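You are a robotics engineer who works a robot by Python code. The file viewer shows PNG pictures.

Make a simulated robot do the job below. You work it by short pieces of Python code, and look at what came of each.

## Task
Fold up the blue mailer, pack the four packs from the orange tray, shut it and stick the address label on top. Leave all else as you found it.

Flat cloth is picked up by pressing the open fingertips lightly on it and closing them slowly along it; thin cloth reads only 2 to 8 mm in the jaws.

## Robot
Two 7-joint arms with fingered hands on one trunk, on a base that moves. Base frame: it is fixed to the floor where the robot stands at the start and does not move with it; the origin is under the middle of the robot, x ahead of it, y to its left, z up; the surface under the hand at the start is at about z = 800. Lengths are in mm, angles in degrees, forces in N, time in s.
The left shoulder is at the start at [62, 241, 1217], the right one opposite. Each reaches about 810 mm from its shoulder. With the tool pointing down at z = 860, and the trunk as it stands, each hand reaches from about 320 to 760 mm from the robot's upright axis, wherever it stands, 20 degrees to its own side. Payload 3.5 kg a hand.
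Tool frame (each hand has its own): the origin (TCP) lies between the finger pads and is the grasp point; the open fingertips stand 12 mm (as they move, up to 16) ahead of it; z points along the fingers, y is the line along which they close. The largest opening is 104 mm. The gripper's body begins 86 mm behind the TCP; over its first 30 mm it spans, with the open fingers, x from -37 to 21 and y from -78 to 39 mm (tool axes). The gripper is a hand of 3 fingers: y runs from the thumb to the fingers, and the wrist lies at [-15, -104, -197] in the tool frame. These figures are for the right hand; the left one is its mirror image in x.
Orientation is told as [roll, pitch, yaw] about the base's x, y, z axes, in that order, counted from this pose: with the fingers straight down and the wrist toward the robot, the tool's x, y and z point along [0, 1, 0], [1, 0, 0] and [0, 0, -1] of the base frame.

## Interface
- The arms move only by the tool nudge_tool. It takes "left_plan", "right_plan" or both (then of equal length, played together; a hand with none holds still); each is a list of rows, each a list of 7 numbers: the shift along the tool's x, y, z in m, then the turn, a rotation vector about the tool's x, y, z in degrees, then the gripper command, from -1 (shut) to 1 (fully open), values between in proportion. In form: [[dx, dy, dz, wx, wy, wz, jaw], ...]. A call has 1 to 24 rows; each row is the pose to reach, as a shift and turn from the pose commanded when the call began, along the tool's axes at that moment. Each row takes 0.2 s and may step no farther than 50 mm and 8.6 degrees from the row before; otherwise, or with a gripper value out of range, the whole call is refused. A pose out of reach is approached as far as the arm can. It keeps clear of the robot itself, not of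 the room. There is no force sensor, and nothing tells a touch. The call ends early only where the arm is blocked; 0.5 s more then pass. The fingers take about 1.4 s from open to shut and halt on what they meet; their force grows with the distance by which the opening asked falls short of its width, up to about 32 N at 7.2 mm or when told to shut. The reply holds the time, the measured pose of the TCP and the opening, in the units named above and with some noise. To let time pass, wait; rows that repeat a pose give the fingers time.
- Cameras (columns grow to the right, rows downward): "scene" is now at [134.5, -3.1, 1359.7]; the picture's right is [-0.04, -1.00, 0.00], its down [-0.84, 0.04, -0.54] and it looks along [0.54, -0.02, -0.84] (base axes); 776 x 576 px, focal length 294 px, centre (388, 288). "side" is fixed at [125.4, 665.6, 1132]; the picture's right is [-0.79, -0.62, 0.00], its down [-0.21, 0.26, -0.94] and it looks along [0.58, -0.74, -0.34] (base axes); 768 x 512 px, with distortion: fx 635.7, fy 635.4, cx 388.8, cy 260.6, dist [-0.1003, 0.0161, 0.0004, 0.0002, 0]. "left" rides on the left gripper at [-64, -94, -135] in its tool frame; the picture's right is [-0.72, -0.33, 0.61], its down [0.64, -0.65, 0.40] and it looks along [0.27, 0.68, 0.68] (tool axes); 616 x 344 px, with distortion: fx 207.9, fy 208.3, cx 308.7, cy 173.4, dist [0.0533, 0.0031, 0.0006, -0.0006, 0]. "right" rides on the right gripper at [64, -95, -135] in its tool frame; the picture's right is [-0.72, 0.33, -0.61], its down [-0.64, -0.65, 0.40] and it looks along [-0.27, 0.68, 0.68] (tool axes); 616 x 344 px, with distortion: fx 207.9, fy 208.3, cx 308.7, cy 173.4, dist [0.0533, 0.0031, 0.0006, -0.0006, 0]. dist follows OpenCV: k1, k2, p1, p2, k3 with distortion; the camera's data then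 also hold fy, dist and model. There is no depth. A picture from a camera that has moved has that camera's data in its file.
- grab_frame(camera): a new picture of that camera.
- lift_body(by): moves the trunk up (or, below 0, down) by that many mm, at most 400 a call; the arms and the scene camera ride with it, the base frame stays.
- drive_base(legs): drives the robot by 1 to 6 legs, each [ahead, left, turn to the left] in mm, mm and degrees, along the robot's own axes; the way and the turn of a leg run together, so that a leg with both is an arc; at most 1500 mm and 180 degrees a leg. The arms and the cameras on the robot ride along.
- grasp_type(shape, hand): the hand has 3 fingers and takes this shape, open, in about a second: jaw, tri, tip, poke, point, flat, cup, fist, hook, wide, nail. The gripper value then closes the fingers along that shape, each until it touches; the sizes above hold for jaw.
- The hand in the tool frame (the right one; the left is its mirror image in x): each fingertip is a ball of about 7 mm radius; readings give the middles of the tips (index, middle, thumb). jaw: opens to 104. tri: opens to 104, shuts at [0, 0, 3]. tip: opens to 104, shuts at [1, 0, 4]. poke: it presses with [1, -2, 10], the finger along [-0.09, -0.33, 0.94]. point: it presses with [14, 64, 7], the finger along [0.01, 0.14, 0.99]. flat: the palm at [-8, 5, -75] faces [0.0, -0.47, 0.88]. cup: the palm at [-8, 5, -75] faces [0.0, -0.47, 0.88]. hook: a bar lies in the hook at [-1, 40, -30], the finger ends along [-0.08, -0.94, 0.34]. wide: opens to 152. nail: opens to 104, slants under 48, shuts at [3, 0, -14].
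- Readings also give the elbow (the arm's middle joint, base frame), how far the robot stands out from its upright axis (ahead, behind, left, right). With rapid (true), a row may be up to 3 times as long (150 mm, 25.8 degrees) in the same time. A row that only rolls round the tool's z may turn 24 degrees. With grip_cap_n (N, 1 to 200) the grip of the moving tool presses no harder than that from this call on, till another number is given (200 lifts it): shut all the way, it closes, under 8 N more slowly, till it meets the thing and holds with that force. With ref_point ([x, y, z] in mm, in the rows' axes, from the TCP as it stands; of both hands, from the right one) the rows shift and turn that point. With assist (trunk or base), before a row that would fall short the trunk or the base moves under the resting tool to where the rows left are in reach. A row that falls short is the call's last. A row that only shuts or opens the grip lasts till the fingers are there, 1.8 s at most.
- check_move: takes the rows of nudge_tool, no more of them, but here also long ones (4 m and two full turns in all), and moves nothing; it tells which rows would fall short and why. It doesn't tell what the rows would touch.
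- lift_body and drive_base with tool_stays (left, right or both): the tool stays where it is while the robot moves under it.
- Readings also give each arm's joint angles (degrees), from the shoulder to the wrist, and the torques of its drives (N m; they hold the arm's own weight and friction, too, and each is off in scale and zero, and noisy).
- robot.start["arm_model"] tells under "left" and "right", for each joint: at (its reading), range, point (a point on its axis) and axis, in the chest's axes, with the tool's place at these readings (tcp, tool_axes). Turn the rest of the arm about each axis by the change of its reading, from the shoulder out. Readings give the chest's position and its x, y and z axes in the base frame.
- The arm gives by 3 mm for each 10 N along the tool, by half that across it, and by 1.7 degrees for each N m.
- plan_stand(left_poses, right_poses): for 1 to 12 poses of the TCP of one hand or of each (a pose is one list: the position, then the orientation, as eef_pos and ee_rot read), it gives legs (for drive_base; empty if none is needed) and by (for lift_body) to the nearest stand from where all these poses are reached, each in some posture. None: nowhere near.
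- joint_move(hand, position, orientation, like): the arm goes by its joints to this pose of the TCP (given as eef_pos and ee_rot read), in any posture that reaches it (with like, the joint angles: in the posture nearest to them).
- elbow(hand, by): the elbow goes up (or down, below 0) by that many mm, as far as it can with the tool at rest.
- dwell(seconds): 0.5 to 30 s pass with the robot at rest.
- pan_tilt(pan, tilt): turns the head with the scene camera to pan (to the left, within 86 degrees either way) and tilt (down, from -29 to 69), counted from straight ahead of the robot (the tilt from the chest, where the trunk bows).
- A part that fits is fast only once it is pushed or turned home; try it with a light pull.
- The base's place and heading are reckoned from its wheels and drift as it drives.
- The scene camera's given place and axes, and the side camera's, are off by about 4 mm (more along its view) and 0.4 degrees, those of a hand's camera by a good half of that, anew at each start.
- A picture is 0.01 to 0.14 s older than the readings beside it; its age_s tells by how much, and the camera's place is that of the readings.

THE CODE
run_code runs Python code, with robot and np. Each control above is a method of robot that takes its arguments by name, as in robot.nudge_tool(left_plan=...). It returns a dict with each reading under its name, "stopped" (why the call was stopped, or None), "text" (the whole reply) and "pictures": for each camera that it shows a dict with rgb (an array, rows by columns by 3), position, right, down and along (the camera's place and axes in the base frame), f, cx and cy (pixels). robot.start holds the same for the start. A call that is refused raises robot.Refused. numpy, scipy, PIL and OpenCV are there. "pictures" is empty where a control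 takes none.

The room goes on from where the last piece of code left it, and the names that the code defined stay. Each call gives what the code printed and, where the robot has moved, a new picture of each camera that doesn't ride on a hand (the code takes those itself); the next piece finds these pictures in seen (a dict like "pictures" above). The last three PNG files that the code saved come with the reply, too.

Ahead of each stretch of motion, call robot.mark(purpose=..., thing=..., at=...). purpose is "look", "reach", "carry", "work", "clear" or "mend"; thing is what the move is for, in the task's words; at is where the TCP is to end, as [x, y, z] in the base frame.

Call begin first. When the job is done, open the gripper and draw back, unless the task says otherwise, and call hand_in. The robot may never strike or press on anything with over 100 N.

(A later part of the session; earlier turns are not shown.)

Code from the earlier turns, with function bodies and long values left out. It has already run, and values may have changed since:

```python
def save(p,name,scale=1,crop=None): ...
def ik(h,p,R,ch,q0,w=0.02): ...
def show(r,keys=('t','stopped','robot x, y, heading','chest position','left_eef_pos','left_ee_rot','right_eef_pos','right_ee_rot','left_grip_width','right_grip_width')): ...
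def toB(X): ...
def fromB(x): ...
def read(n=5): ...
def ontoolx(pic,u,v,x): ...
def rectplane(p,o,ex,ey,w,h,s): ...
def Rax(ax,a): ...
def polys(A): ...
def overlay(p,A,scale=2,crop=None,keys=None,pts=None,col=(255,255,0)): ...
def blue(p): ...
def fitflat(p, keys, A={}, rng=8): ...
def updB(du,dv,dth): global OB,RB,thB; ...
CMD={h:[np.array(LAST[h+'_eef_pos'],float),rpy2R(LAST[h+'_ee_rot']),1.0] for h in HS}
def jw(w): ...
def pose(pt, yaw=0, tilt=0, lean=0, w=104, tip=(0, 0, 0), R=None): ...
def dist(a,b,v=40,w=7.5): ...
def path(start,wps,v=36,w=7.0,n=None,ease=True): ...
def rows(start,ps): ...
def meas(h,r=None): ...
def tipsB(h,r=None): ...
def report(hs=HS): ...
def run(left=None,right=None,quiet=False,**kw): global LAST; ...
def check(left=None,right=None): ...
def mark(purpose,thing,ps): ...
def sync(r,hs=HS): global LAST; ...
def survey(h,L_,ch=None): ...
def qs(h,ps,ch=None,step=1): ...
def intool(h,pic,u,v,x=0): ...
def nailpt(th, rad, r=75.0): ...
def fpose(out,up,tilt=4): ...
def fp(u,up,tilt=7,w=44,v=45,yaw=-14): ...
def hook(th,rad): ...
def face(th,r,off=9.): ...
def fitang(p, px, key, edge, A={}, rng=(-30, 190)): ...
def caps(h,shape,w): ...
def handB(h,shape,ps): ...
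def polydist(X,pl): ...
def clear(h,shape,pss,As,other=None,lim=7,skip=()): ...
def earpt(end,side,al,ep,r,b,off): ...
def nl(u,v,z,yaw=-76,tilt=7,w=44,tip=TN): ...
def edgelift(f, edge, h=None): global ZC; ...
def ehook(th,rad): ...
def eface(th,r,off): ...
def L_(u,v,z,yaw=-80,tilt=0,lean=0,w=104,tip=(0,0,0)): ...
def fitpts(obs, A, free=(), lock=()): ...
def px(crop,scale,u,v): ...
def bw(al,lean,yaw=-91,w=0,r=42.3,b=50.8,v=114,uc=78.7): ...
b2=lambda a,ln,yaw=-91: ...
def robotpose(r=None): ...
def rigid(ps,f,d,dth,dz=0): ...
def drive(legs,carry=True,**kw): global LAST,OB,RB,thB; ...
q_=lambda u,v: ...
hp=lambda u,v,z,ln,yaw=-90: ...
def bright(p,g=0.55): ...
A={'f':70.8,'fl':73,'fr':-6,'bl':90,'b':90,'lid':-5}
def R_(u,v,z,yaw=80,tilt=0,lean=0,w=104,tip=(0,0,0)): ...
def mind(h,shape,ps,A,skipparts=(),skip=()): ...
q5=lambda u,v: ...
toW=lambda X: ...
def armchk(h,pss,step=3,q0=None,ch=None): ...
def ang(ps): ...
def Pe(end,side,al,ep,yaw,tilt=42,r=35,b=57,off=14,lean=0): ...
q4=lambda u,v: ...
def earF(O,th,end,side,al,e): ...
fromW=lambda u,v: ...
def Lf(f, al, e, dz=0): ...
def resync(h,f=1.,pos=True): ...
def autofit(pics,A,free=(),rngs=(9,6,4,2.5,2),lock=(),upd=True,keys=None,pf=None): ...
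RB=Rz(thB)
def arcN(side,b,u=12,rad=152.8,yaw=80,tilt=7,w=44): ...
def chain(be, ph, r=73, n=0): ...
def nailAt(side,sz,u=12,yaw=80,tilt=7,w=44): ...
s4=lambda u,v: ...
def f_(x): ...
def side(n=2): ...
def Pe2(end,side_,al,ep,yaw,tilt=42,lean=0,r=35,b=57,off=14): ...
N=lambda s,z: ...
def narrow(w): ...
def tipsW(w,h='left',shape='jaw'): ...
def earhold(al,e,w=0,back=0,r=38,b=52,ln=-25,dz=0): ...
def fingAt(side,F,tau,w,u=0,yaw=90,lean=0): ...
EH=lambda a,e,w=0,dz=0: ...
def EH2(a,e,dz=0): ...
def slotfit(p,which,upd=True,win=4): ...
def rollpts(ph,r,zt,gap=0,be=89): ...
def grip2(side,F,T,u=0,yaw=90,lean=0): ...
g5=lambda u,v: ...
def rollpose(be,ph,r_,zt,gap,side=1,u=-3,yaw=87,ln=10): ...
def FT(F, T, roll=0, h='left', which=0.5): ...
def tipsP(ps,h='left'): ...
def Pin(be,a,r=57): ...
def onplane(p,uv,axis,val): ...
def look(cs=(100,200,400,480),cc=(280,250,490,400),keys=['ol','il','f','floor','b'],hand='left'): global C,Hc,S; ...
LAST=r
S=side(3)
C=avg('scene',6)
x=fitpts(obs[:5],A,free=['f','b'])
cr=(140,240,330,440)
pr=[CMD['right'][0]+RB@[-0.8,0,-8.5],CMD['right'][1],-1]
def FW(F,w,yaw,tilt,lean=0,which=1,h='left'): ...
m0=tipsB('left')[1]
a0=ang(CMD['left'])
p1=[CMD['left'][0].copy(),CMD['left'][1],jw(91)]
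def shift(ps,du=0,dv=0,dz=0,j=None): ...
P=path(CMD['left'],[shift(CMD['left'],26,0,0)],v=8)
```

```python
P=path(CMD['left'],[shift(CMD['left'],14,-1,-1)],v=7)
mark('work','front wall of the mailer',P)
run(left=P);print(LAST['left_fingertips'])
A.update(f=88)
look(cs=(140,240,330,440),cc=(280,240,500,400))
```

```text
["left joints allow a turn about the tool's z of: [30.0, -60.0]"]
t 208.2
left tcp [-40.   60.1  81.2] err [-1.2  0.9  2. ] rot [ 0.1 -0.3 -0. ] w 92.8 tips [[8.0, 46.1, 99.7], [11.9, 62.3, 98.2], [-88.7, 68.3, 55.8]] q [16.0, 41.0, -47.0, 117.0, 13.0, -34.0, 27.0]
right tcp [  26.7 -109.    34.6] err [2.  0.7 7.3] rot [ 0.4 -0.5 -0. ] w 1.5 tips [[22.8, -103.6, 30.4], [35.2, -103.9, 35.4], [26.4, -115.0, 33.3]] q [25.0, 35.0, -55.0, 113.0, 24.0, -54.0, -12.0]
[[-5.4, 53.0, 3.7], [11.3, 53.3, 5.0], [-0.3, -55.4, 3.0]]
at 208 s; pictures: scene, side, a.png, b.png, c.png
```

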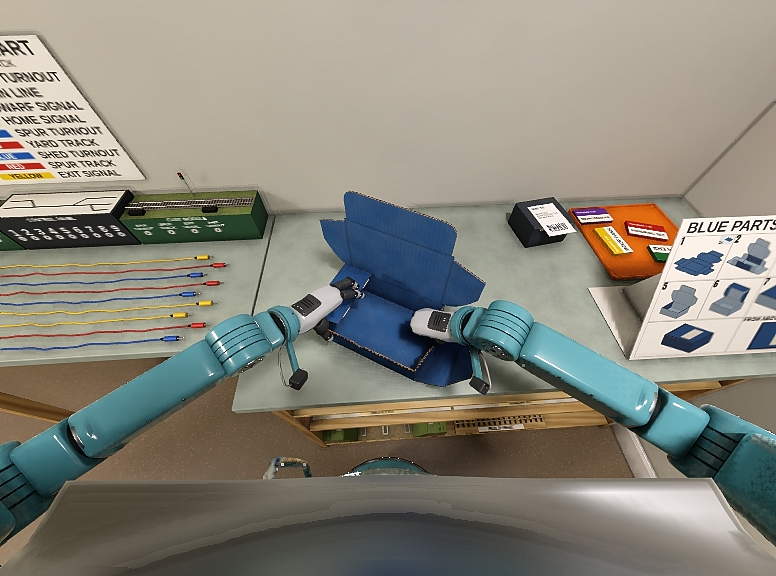

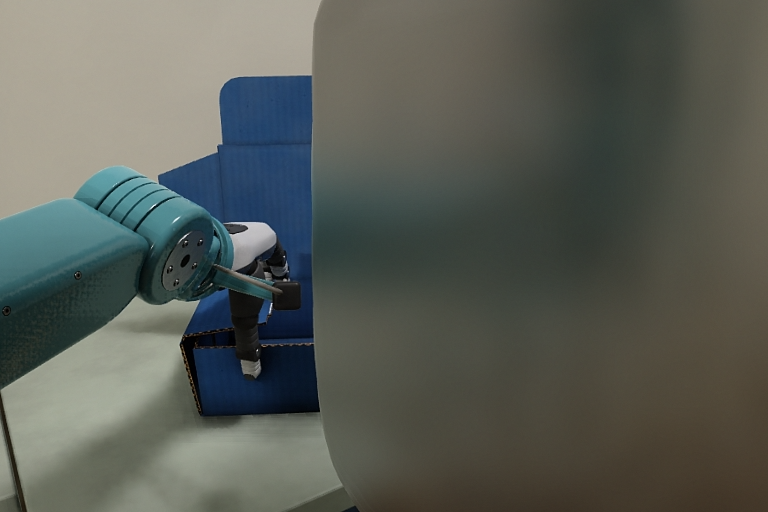

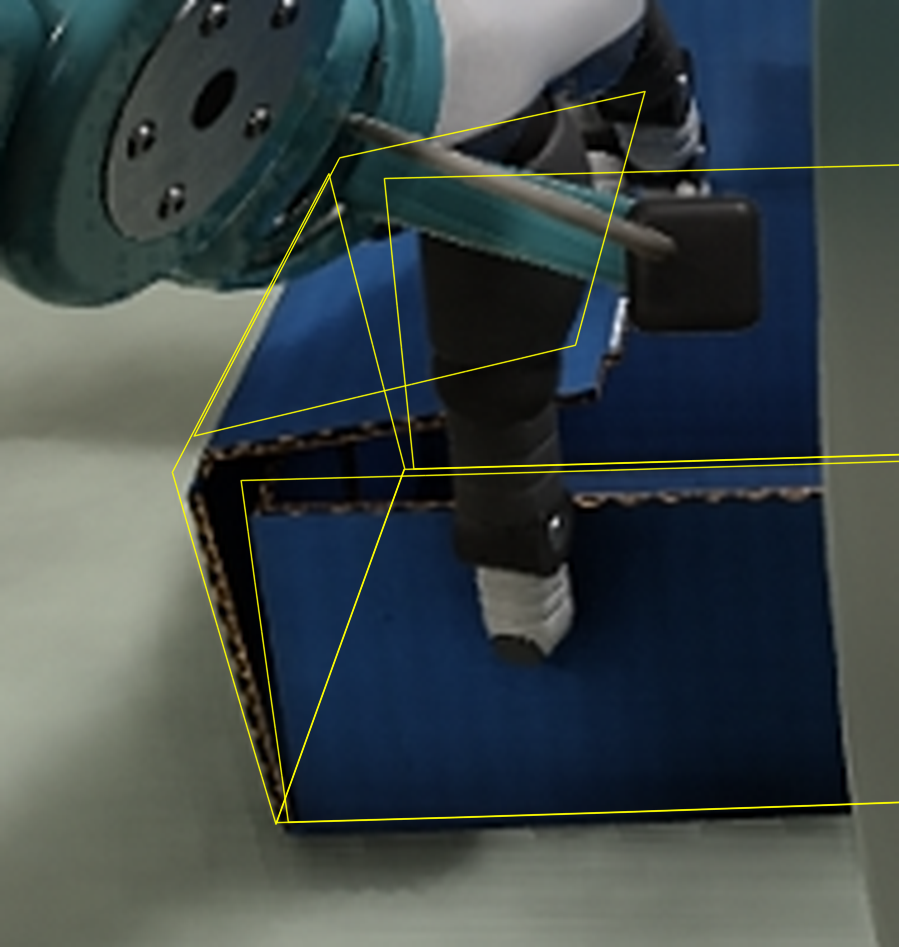

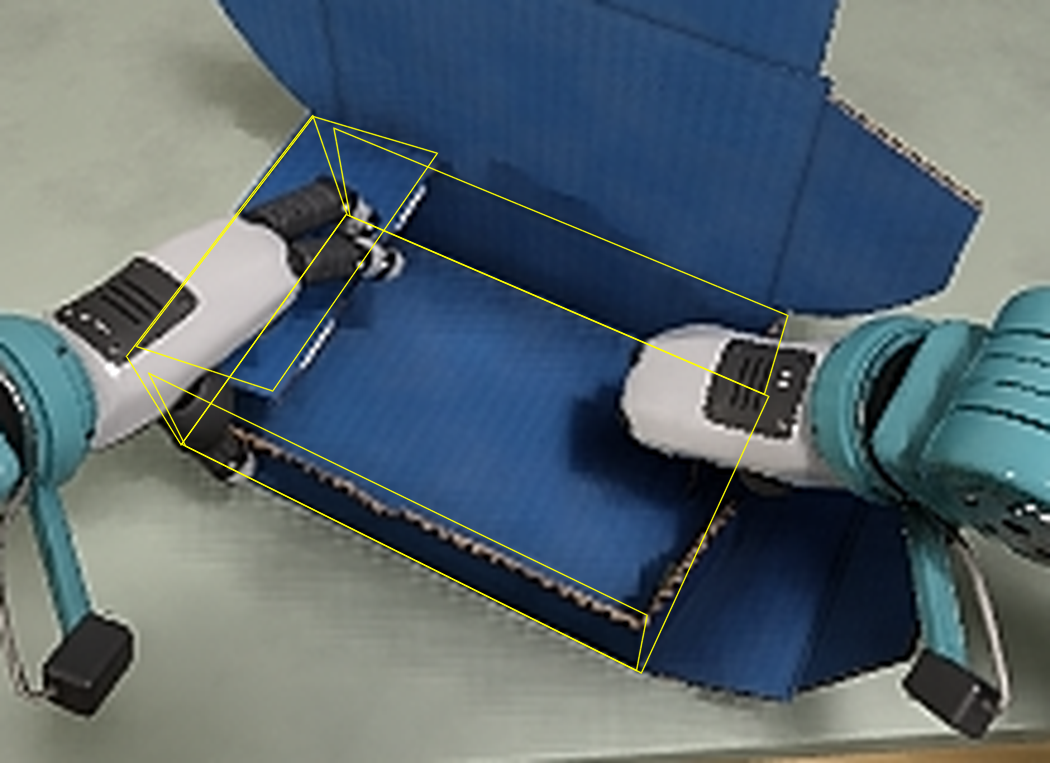

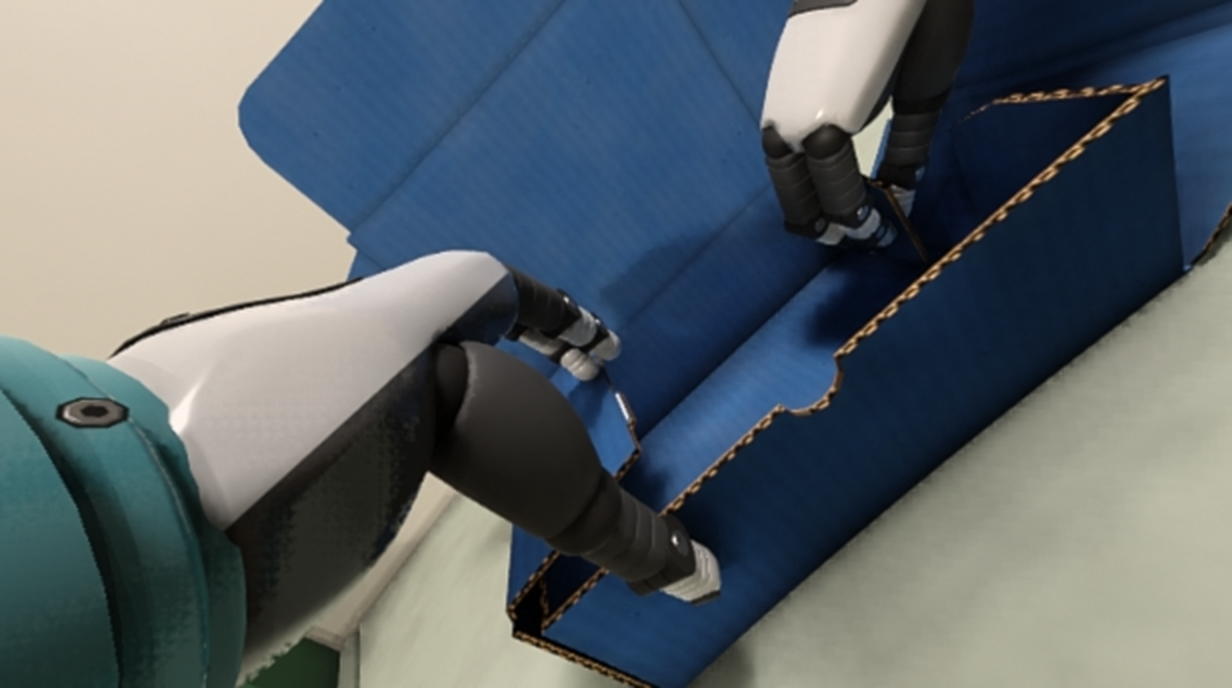

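```python
JW=CMD['left'][2];wv=(JW+1)*52
i_,m_,t_=tipsW(wv,'left');D=np.linalg.norm(m_-t_);print(tipsP(CMD['left']),D)
def S2(a): return np.array([np.interp(-a,[-5,20,40,60,75,90],[121.8,121,120.4,119.5,118,116]),np.interp(-a,[-5,20,40,60,75,90],[80.8,80.2,79.6,78.5,77.3,76.2])])
def Pf(a,r):
    x=np.radians(a);return S2(a)+[-r*np.cos(x)+8.5*np.sin(x),r*np.sin(x)+8.5*np.cos(x)]
def rp(a,r,uF=12.5,uT=-84,zT=56,roll=0):
    F=np.r_[uF,Pf(a,r)+[-.5,-1]];dv=np.sqrt(max(D**2-(uF-uT)**2-(F[2]-zT)**2,0))
    p=FT(F,[uT,F[1]+dv,zT],roll,which=1);p[2]=JW;return p
W1=[rp(5,66.4,zT=54),rp(-3,65.4,zT=53),rp(-14,64,zT=52)]
for p in W1: print(ang(p),tipsP(p).tolist())
P=path(CMD['left'],W1,v=8,w=4)
mark('work','left side wall of the mailer',P)
run(left=P);print(LAST['left_fingertips'])
A.update(ol=87,il=107)
look(cs=(140,240,330,440),cc=(280,240,500,400))
```

```text
[[  7.9  44.8  97.6]
 [ 11.6  62.   97. ]
 [-85.5  67.3  55.7]] 105.5991740824398
[-15.8  22.8   2.6] [[7.6, 39.1, 93.5], [12.5, 55.9, 94.1], [-84.0, 71.2, 54.0]]
[-23.3  18.    2. ] [[5.4, 39.3, 84.3], [12.5, 55.3, 84.7], [-84.0, 84.2, 53.0]]
[-27.8  11.6   1.2] [[4.1, 41.2, 72.0], [12.5, 56.5, 72.1], [-84.0, 94.4, 52.0]]
["left joints allow a turn about the tool's z of: [200.0, -130.0]"]
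t 210.2
left tcp [-39.   71.4  67.3] err [-0.4  1.   2.5] rot [ 0.  -0.3  0.2] w 90.6 tips [[5.2, 42.3, 74.4], [13.3, 56.9, 73.6], [-84.3, 96.2, 53.3]] q [43.0, 47.0, -69.0, 109.0, 45.0, -34.0, 7.0]
right tcp [  25.6 -108.8   34.6] err [0.9 0.9 7.3] rot [ 0.4 -0.4 -0.1] w 0.4 tips [[21.7, -103.4, 30.4], [39.4, -105.8, 37.4], [25.3, -114.8, 33.3]] q [25.0, 35.0, -55.0, 113.0, 24.0, -54.0, -12.0]
[[-5.4, 53.0, 3.7], [11.3, 53.3, 5.0], [0.9, -53.4, 3.2]]
at 210 s; pictures: scene, side, a.png, b.png, c.png
```

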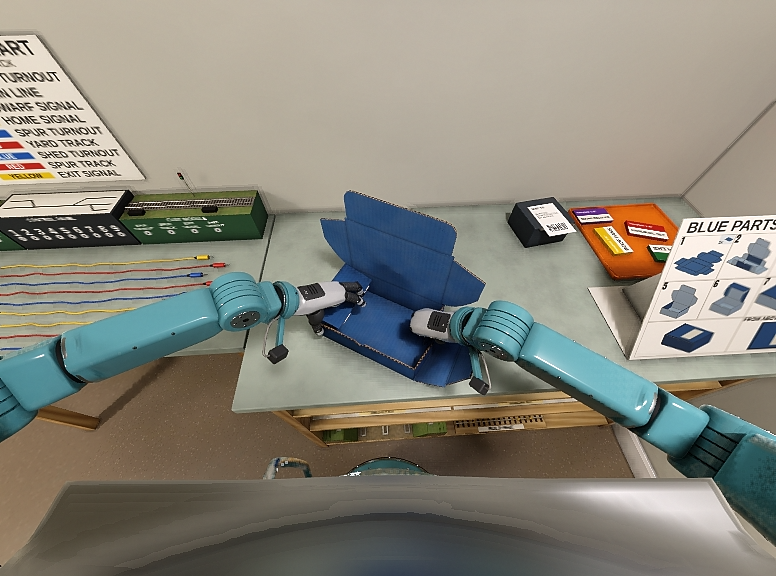

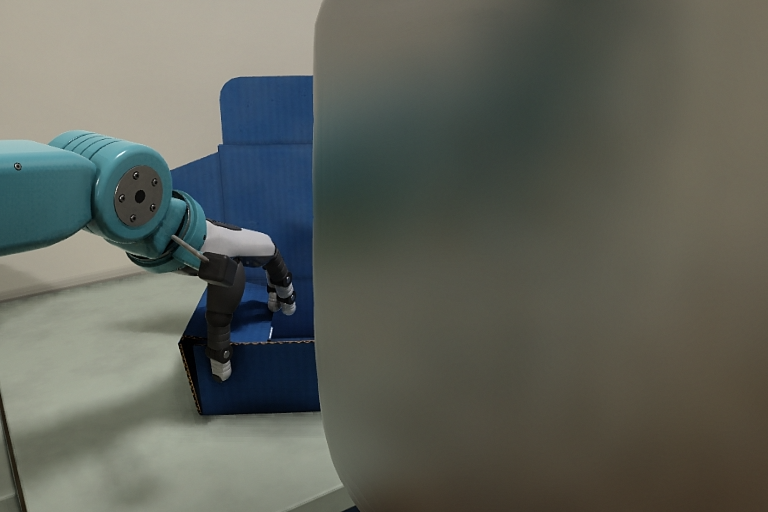

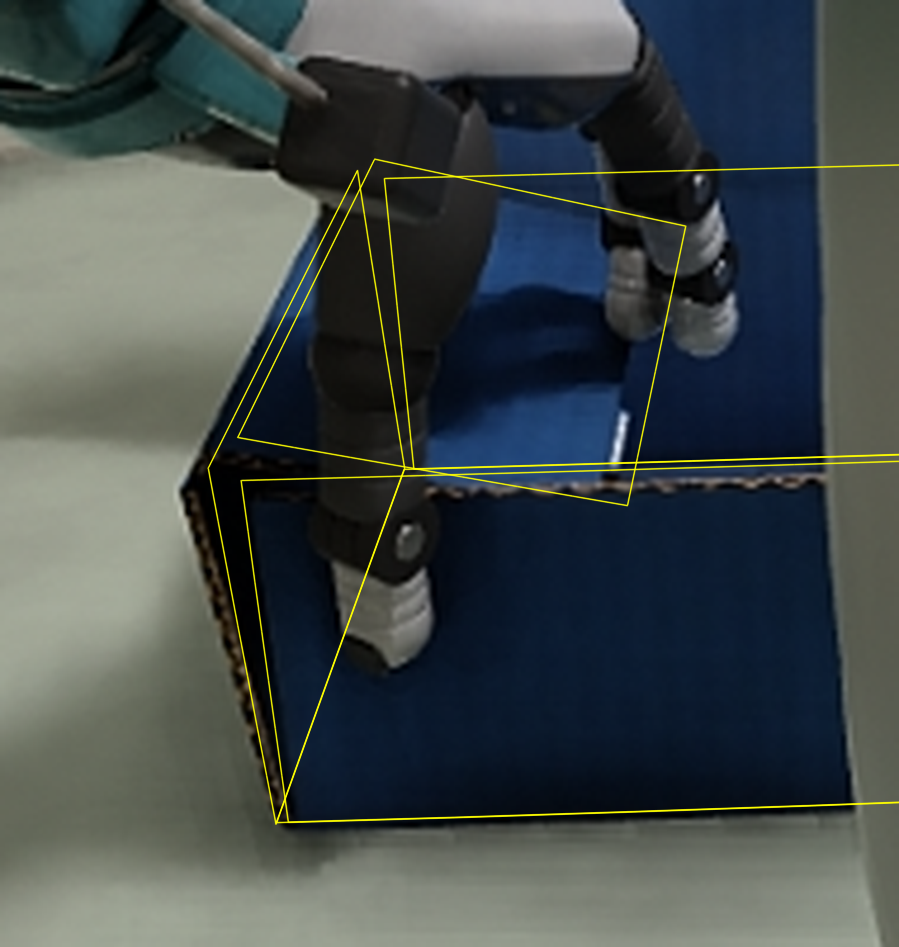

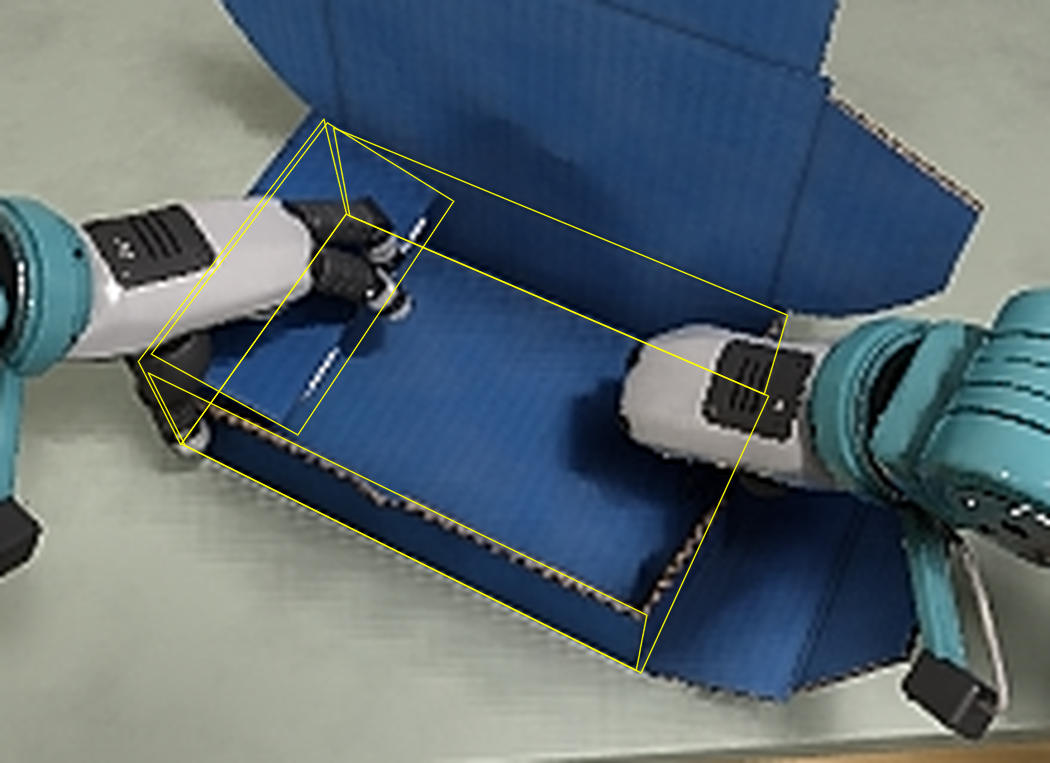

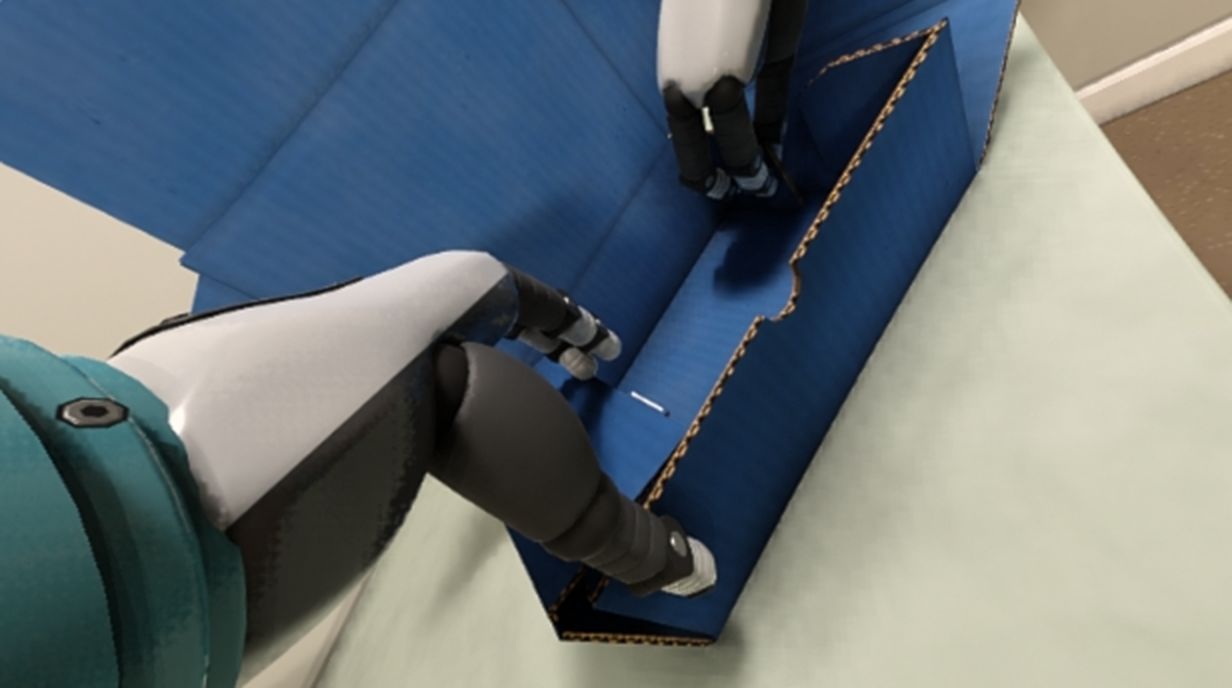

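```python
def RG(F,T,roll=0,free=0):
    # rigid hand: adjust thumb coordinate 'free' so that the distance stays D
    F=np.array(F,float);T=np.array(T,float);o=[k for k in range(3) if k!=free]
    T[free]=F[free]+np.sign(T[free]-F[free])*np.sqrt(D**2-((T[o]-F[o])**2).sum())
    p=FT(F,T,roll,which=1);p[2]=JW;return p
W=[RG([13,67,71.7],[-84,103,53],free=1),RG([14,77,73.5],[-84,110,56],free=1),RG([14,78,73.6],[-86,112,76]),RG([14,78,73.6],[-83,117,95]),RG([14,78,73.6],[-70,139,96]),RG([15,78,73.6],[-62,151,82]),RG([16,78,73.6],[-62,148,62])]
for p in W: print(ang(p),tipsP(p).tolist())
P=path(CMD['left'],W,v=18,w=6)
A.update(ol=80,il=113,fl=90)
clear('left','jaw',P,A,skip=('il',),lim=4)
armchk('left',P,4);check(left=P)
```

```text
[-27.4  10.8   1.2] [[4.7, 51.6, 71.6], [13.0, 67.0, 71.7], [-84.0, 104.3, 53.0]]
[-26.1  10.1   1.1] [[6.0, 61.4, 73.4], [14.0, 77.0, 73.5], [-84.0, 112.2, 56.0]]
[-25.   -0.6  -0.1] [[6.3, 62.3, 73.9], [14.0, 78.0, 73.6], [-85.9, 112.0, 76.0]]
[-28.5 -11.   -1.3] [[5.5, 62.7, 74.3], [14.0, 78.0, 73.6], [-81.8, 117.0, 95.0]]
[-42.6 -11.5  -1.3] [[2.0, 65.3, 74.3], [14.0, 78.0, 73.6], [-69.2, 139.0, 96.0]]
[-50.2  -3.9  -0.5] [[1.4, 67.0, 74.1], [15.0, 78.0, 73.6], [-60.8, 151.0, 82.0]]
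[-48.1   6.9   0.7] [[2.7, 66.6, 73.6], [16.0, 78.0, 73.6], [-62.2, 148.0, 62.0]]
0 f:thumb -3
1 f:thumb -3, fl:thumbtip -0
2 f:thumbtip -2, fl:thumbtip 0
3 f:thumbtip 0, fl:thumbtip 3
0 [ 44.  47. -70. 108.  47. -34.   5.] 0.0 0.0 elbowW [-291.  613. 1095.] wristW [-124.  395. 1039.] board 693
4 [ 57.  40. -72. 103.  60. -61.   5.] 0.0 0.0 elbowW [-235.  580. 1117.] wristW [ -71.  355. 1097.] board 650
8 [ 59.  39. -71.  93.  77. -59. -29.] 0.0 0.0 elbowW [-230.  577. 1121.] wristW [ -33.  381. 1091.] board 672
11 [ 50.  43. -65.  92.  87. -47. -44.] 0.0 0.0 elbowW [-263.  597. 1103.] wristW [ -49.  423. 1054.] board 714
left 12 ['every row is in reach']
at 210 s; pictures: scene, side
```

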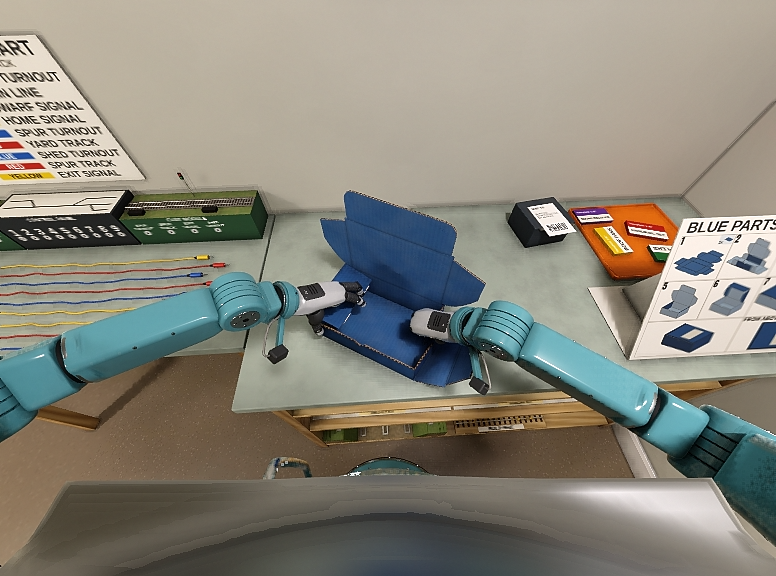

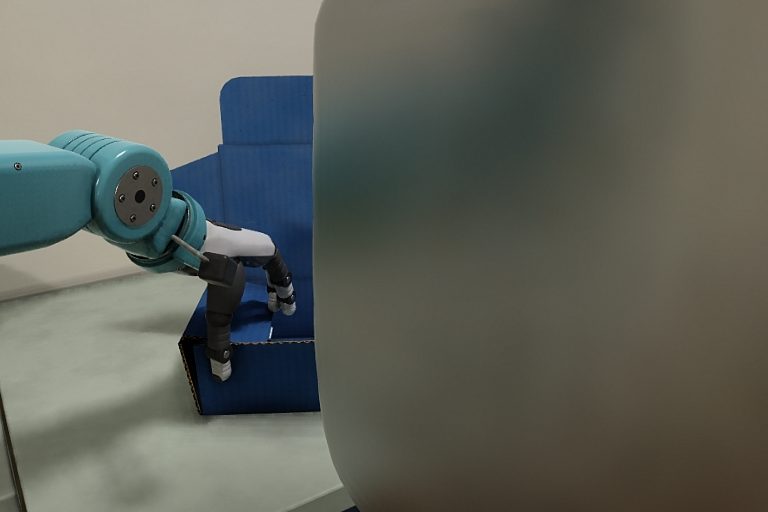

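```python
P=path(CMD['left'],W[:2],v=8,w=4)
mark('work','left side wall of the mailer',P)
run(left=P);print(LAST['left_fingertips'])
look(cs=(140,240,330,440),cc=(280,240,500,400))
```

```text
["left joints allow a turn about the tool's z of: [190.0, -130.0]"]
t 211.5
left tcp [-38.4  89.6  67.6] err [-0.7  0.1  0.1] rot [-0.1 -0.4 -0.3] w 85.1 tips [[-0.4, 64.4, 71.2], [10.4, 77.5, 72.0], [-76.9, 107.8, 55.5]] q [44.0, 48.0, -69.0, 108.0, 48.0, -35.0, 6.0]
right tcp [  25.7 -108.9   34.5] err [1.  0.8 7.2] rot [ 0.4 -0.4 -0.1] w 1.0 tips [[21.8, -103.4, 30.3], [38.8, -105.4, 36.7], [26.5, -115.3, 34.5]] q [25.0, 35.0, -55.0, 113.0, 24.0, -54.0, -12.0]
[[-5.8, 45.1, 4.6], [10.8, 49.0, 4.8], [-0.9, -44.1, 4.1]]
at 212 s; pictures: scene, side, a.png, b.png, c.png
```

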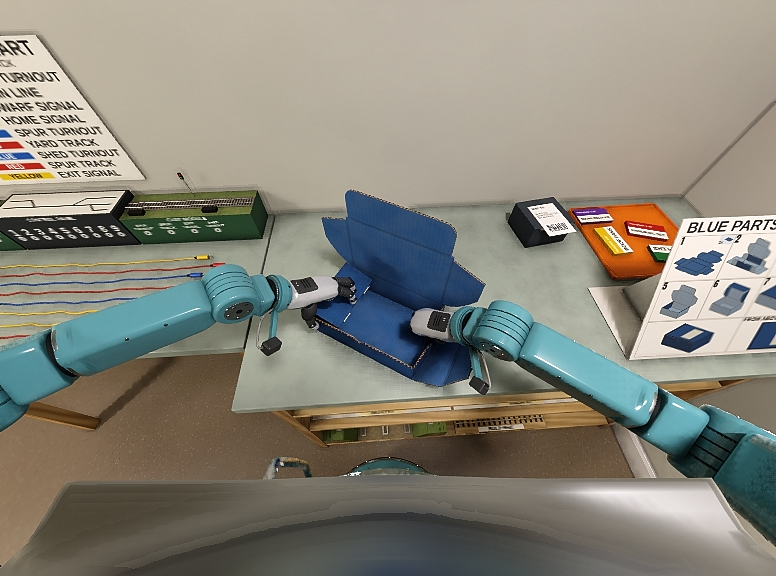

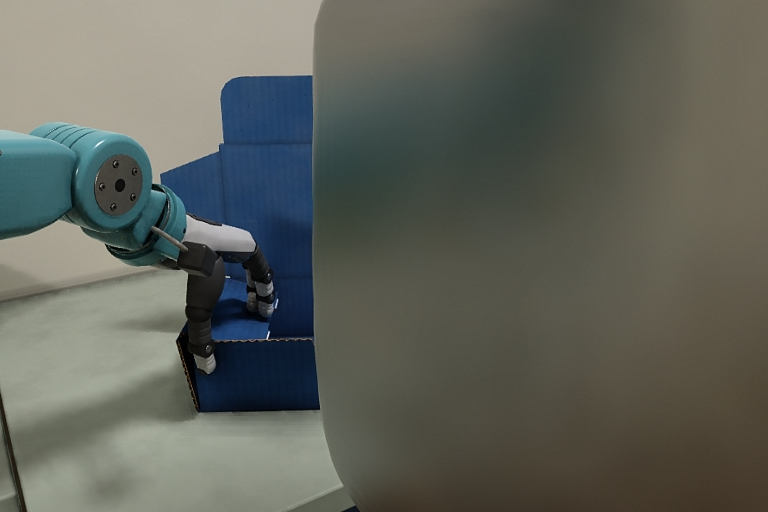

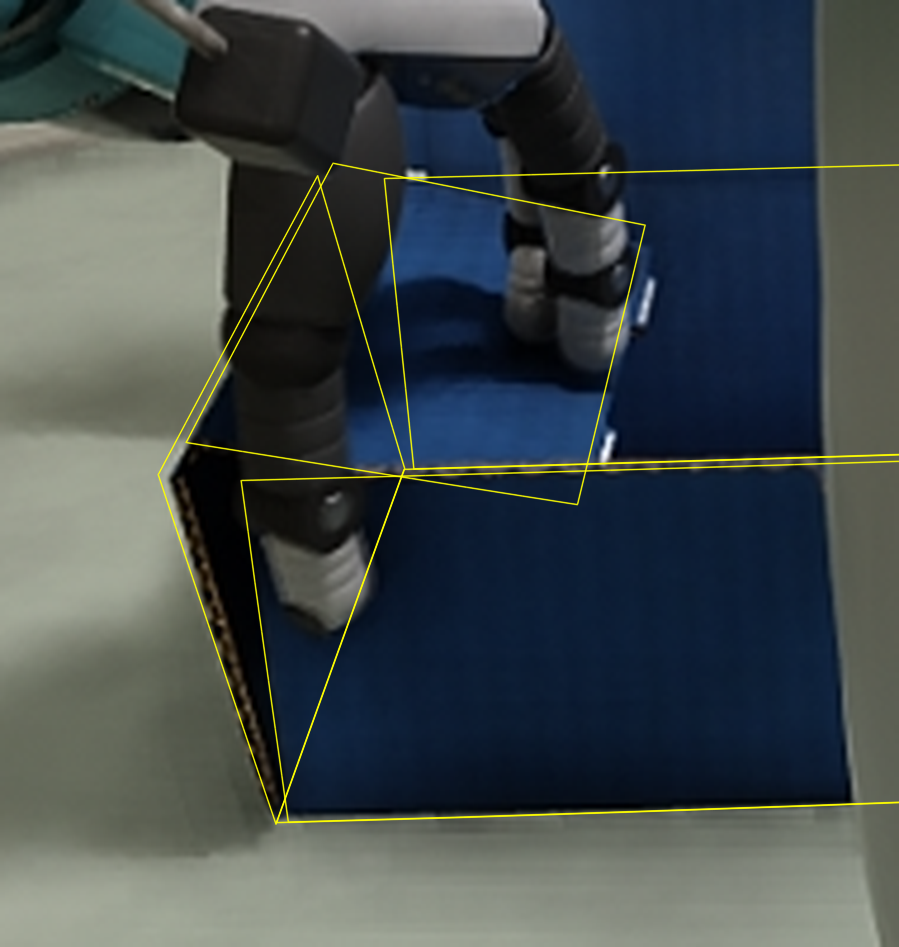

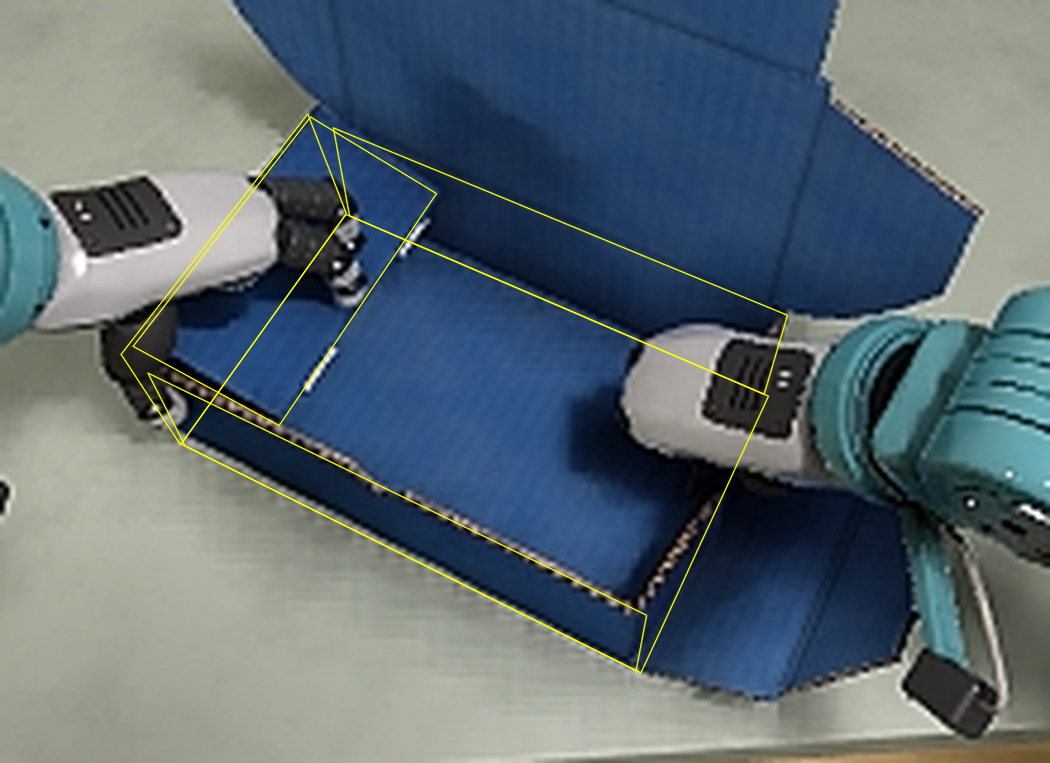

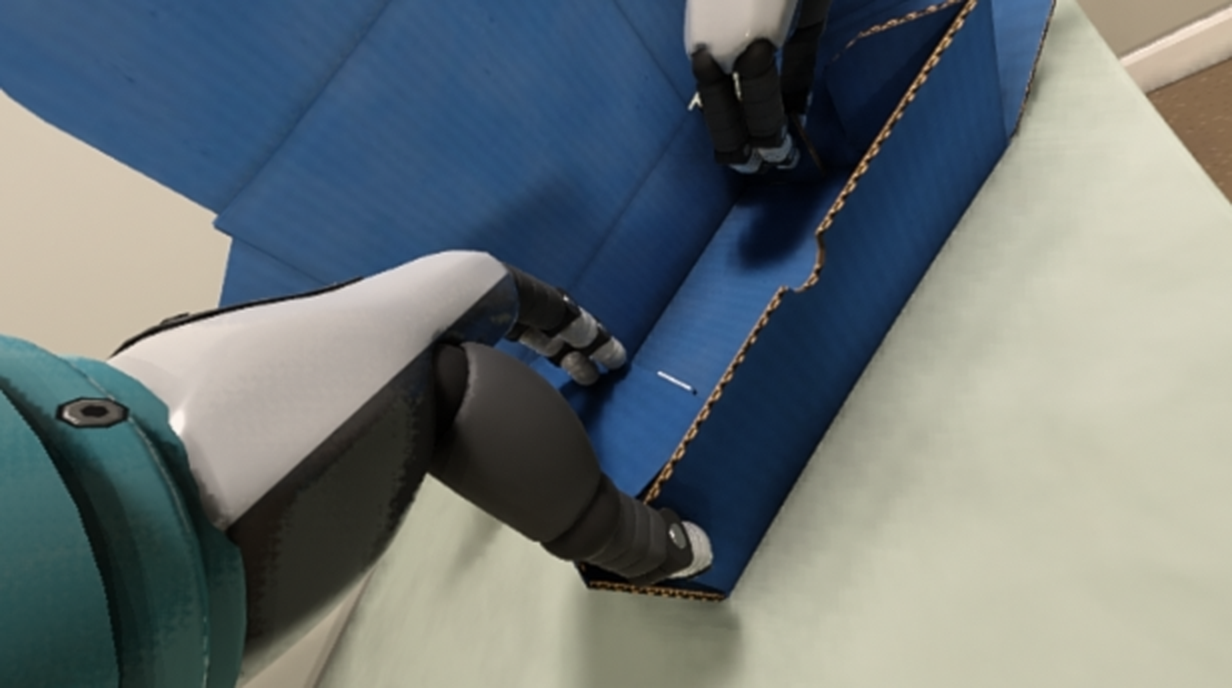

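```python
updB(1.8,1.2,-1.0)
wv=96;JW=jw(wv);i_,m_,t_=tipsW(wv,'left');D=np.linalg.norm(m_-t_);print(D,tipsB('left').round(1))
W=[RG([13.5,77,72],[-90,110,62],free=0),RG([13.5,77,72],[-90,110,79],free=0),RG([13.5,77,72],[-86,117,96]),RG([14,77,72],[-72,140,97]),RG([16,77,72],[-64,154,83]),RG([20,77,72],[-62,149,62])]
for p in W: print(ang(p),tipsP(p).tolist())
st=[CMD['left'][0],CMD['left'][1],JW]
P=path(st,W,v=20,w=6.5)
clear('left','jaw',P,A,skip=('il',),lim=4)
mark('work','left side wall of the mailer',P)
run(left=P,grip_cap_n=3);print(LAST['left_fingertips'])
look(cs=(140,240,330,440),cc=(280,240,500,400))
```

```text
B [543.6 238.7   0. ] -48.4
110.39466470561361 [[ -3.3  63.1  71.2]
 [  7.2  76.5  72. ]
 [-80.6 105.2  55.5]]
[-23.5   5.9   0.6] [[6.1, 61.1, 72.2], [13.5, 77.0, 72.0], [-91.4, 110.0, 62.0]]
[-23.4  -2.9  -0.3] [[6.2, 61.1, 72.5], [13.5, 77.0, 72.0], [-91.6, 110.0, 79.0]]
[-27.9 -11.8  -1.3] [[5.1, 61.7, 72.9], [13.5, 77.0, 72.0], [-86.6, 117.0, 96.0]]
[-42.  -12.3  -1.3] [[2.1, 64.2, 72.9], [14.0, 77.0, 72.0], [-73.1, 140.0, 97.0]]
[-50.5  -5.   -0.6] [[2.3, 66.1, 72.6], [16.0, 77.0, 72.0], [-62.3, 154.0, 83.0]]
[-46.9   5.9   0.6] [[6.9, 65.4, 72.2], [20.0, 77.0, 72.0], [-63.1, 149.0, 62.0]]
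0 f:thumb 2
1 f:thumbtip 3
["left joints allow a turn about the tool's z of: [140.0, -140.0]"]
t 214.5
left tcp [-25.1 110.9  70.8] err [0.6 1.8 1. ] rot [ 0.1 -0.3 -0.2] w 96.7 tips [[8.5, 66.9, 72.2], [20.4, 78.4, 73.2], [-63.1, 151.7, 62.1]] q [51.0, 42.0, -65.0, 91.0, 87.0, -48.0, -44.0]
right tcp [  26.5 -109.5   34.8] err [1.6 0.9 7.5] rot [ 0.4 -0.5 -0.1] w 1.3 tips [[22.5, -104.2, 30.6], [36.1, -106.4, 35.1], [26.3, -115.3, 33.1]] q [25.0, 35.0, -54.0, 113.0, 24.0, -54.0, -12.0]
[[-5.3, 55.0, 4.3], [11.2, 54.7, 3.5], [-0.2, -56.3, 2.8]]
at 215 s; pictures: scene, side, a.png, b.png, c.png
```

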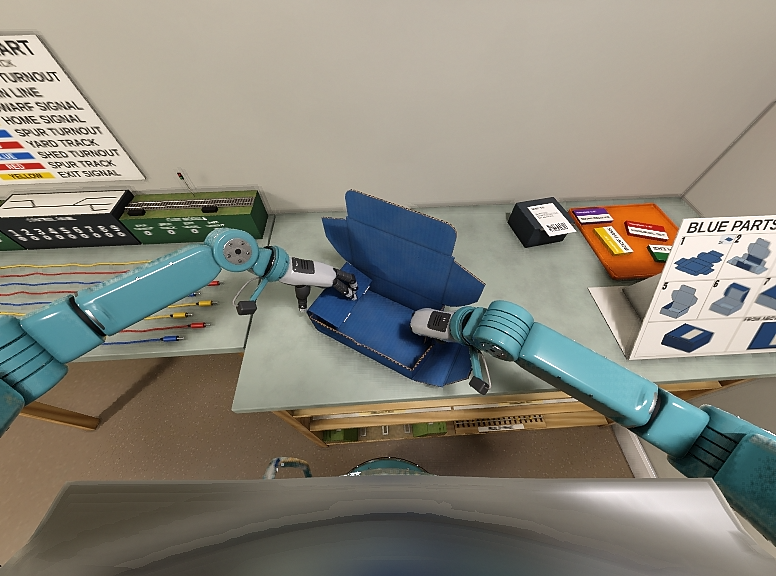

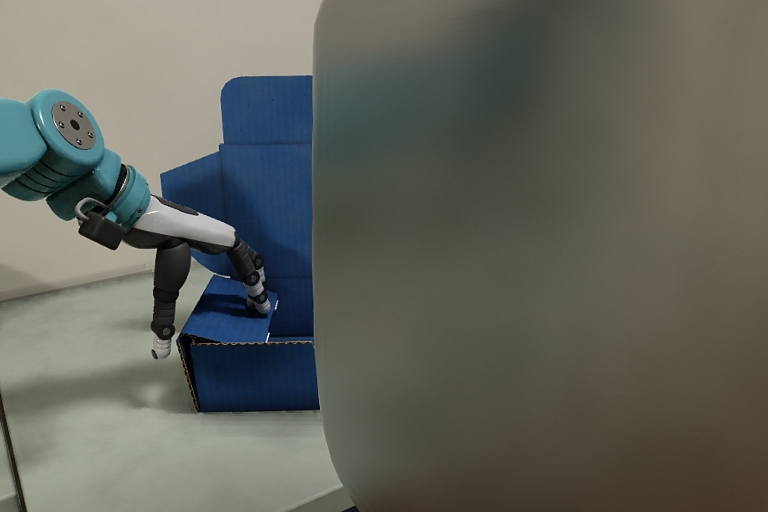

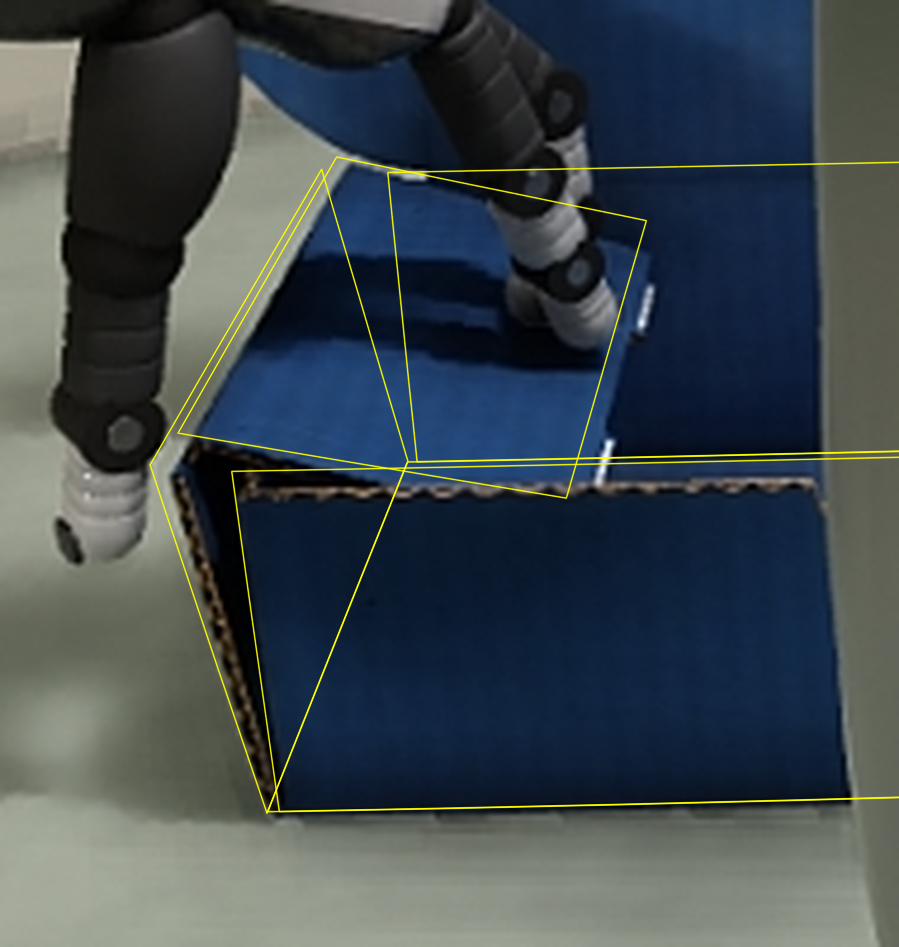

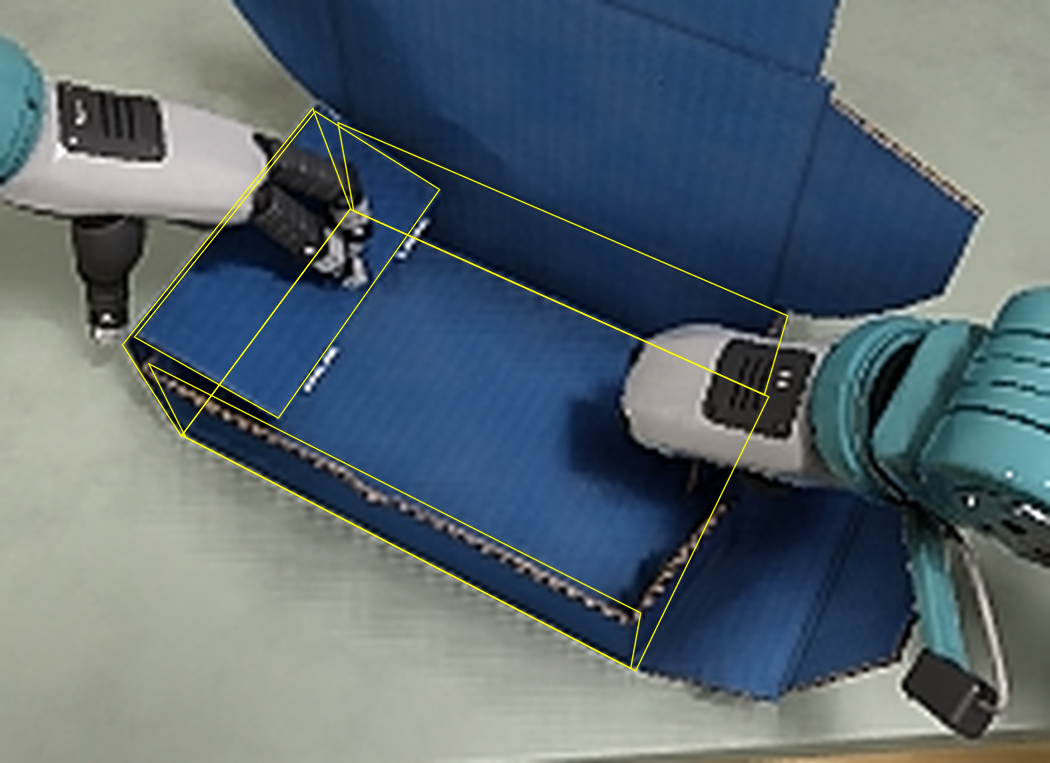

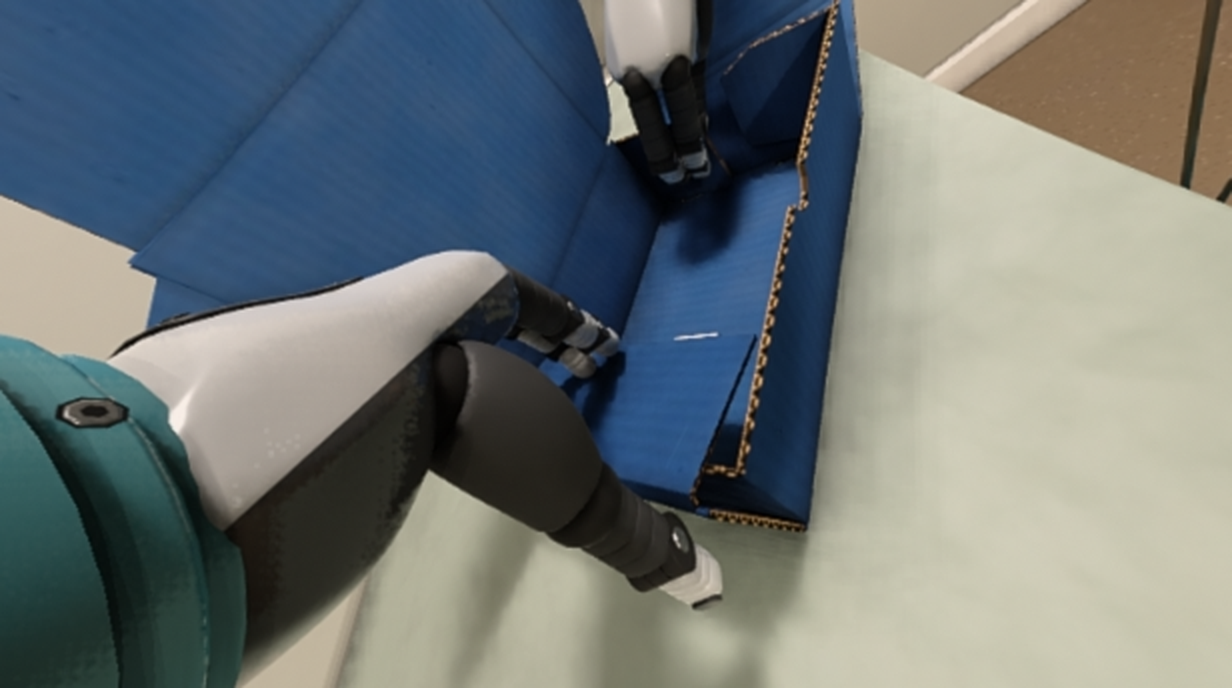

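```python
def RF(F,T,roll=0):
    F=np.array(F,float);T=np.array(T,float);F[0]=T[0]+np.sqrt(D**2-((T[1:]-F[1:])**2).sum())
    p=FT(F,T,roll,which=1);p[2]=JW;return p
W=[RF([0,76,71.7],[-63,137,60]),RF([0,71,67],[-63,130.5,58]),RF([0,73,57.5],[-63,130.3,55])]
for p in W: print(ang(p),tipsP(p).tolist())
P=path(CMD['left'],W,v=7,w=4)
A.update(ol=88,il=127,f=86)
clear('left','jaw',P,A,skip=('il',),lim=4)
mark('work','left side wall of the mailer',P)
run(left=P,grip_cap_n=6);print(LAST['left_fingertips'])
look(cs=(140,240,330,440),cc=(280,240,500,400))
```

```text
[-39.8   6.8   0.7] [[16.7, 62.8, 71.9], [28.3, 76.0, 71.7], [-63.0, 137.0, 60.0]]
[-38.7   5.4   0.5] [[18.3, 57.6, 67.2], [29.6, 71.0, 67.0], [-63.0, 130.5, 58.0]]
[-37.3   2.    0.2] [[20.4, 59.3, 57.8], [31.3, 73.0, 57.5], [-63.0, 130.3, 55.0]]
2 ol:thumb -1
3 fl:thumb 0, ol:thumb -5
4 fl:thumb -0, ol:thumb -5
["left joints allow a turn about the tool's z of: [150.0, -140.0]"]
t 216.0
left tcp [-18.3  99.8  64.2] err [0.9 2.8 5.1] rot [ 0.1 -0.4 -0.5] w 95.4 tips [[20.0, 63.1, 61.6], [31.9, 75.0, 62.9], [-64.5, 140.4, 60.1]] q [52.0, 41.0, -69.0, 94.0, 72.0, -46.0, -23.0]
right tcp [  26.7 -109.4   34. ] err [1.8 1.  6.7] rot [ 0.4 -0.6 -0.1] w 1.5 tips [[22.7, -104.1, 29.8], [36.3, -106.3, 34.4], [26.8, -116.4, 33.3]] q [25.0, 35.0, -54.0, 114.0, 24.0, -55.0, -12.0]
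[[-5.5, 52.6, 4.6], [11.2, 54.7, 3.5], [3.8, -61.6, 1.8]]
at 216 s; pictures: scene, side, a.png, b.png, c.png
```

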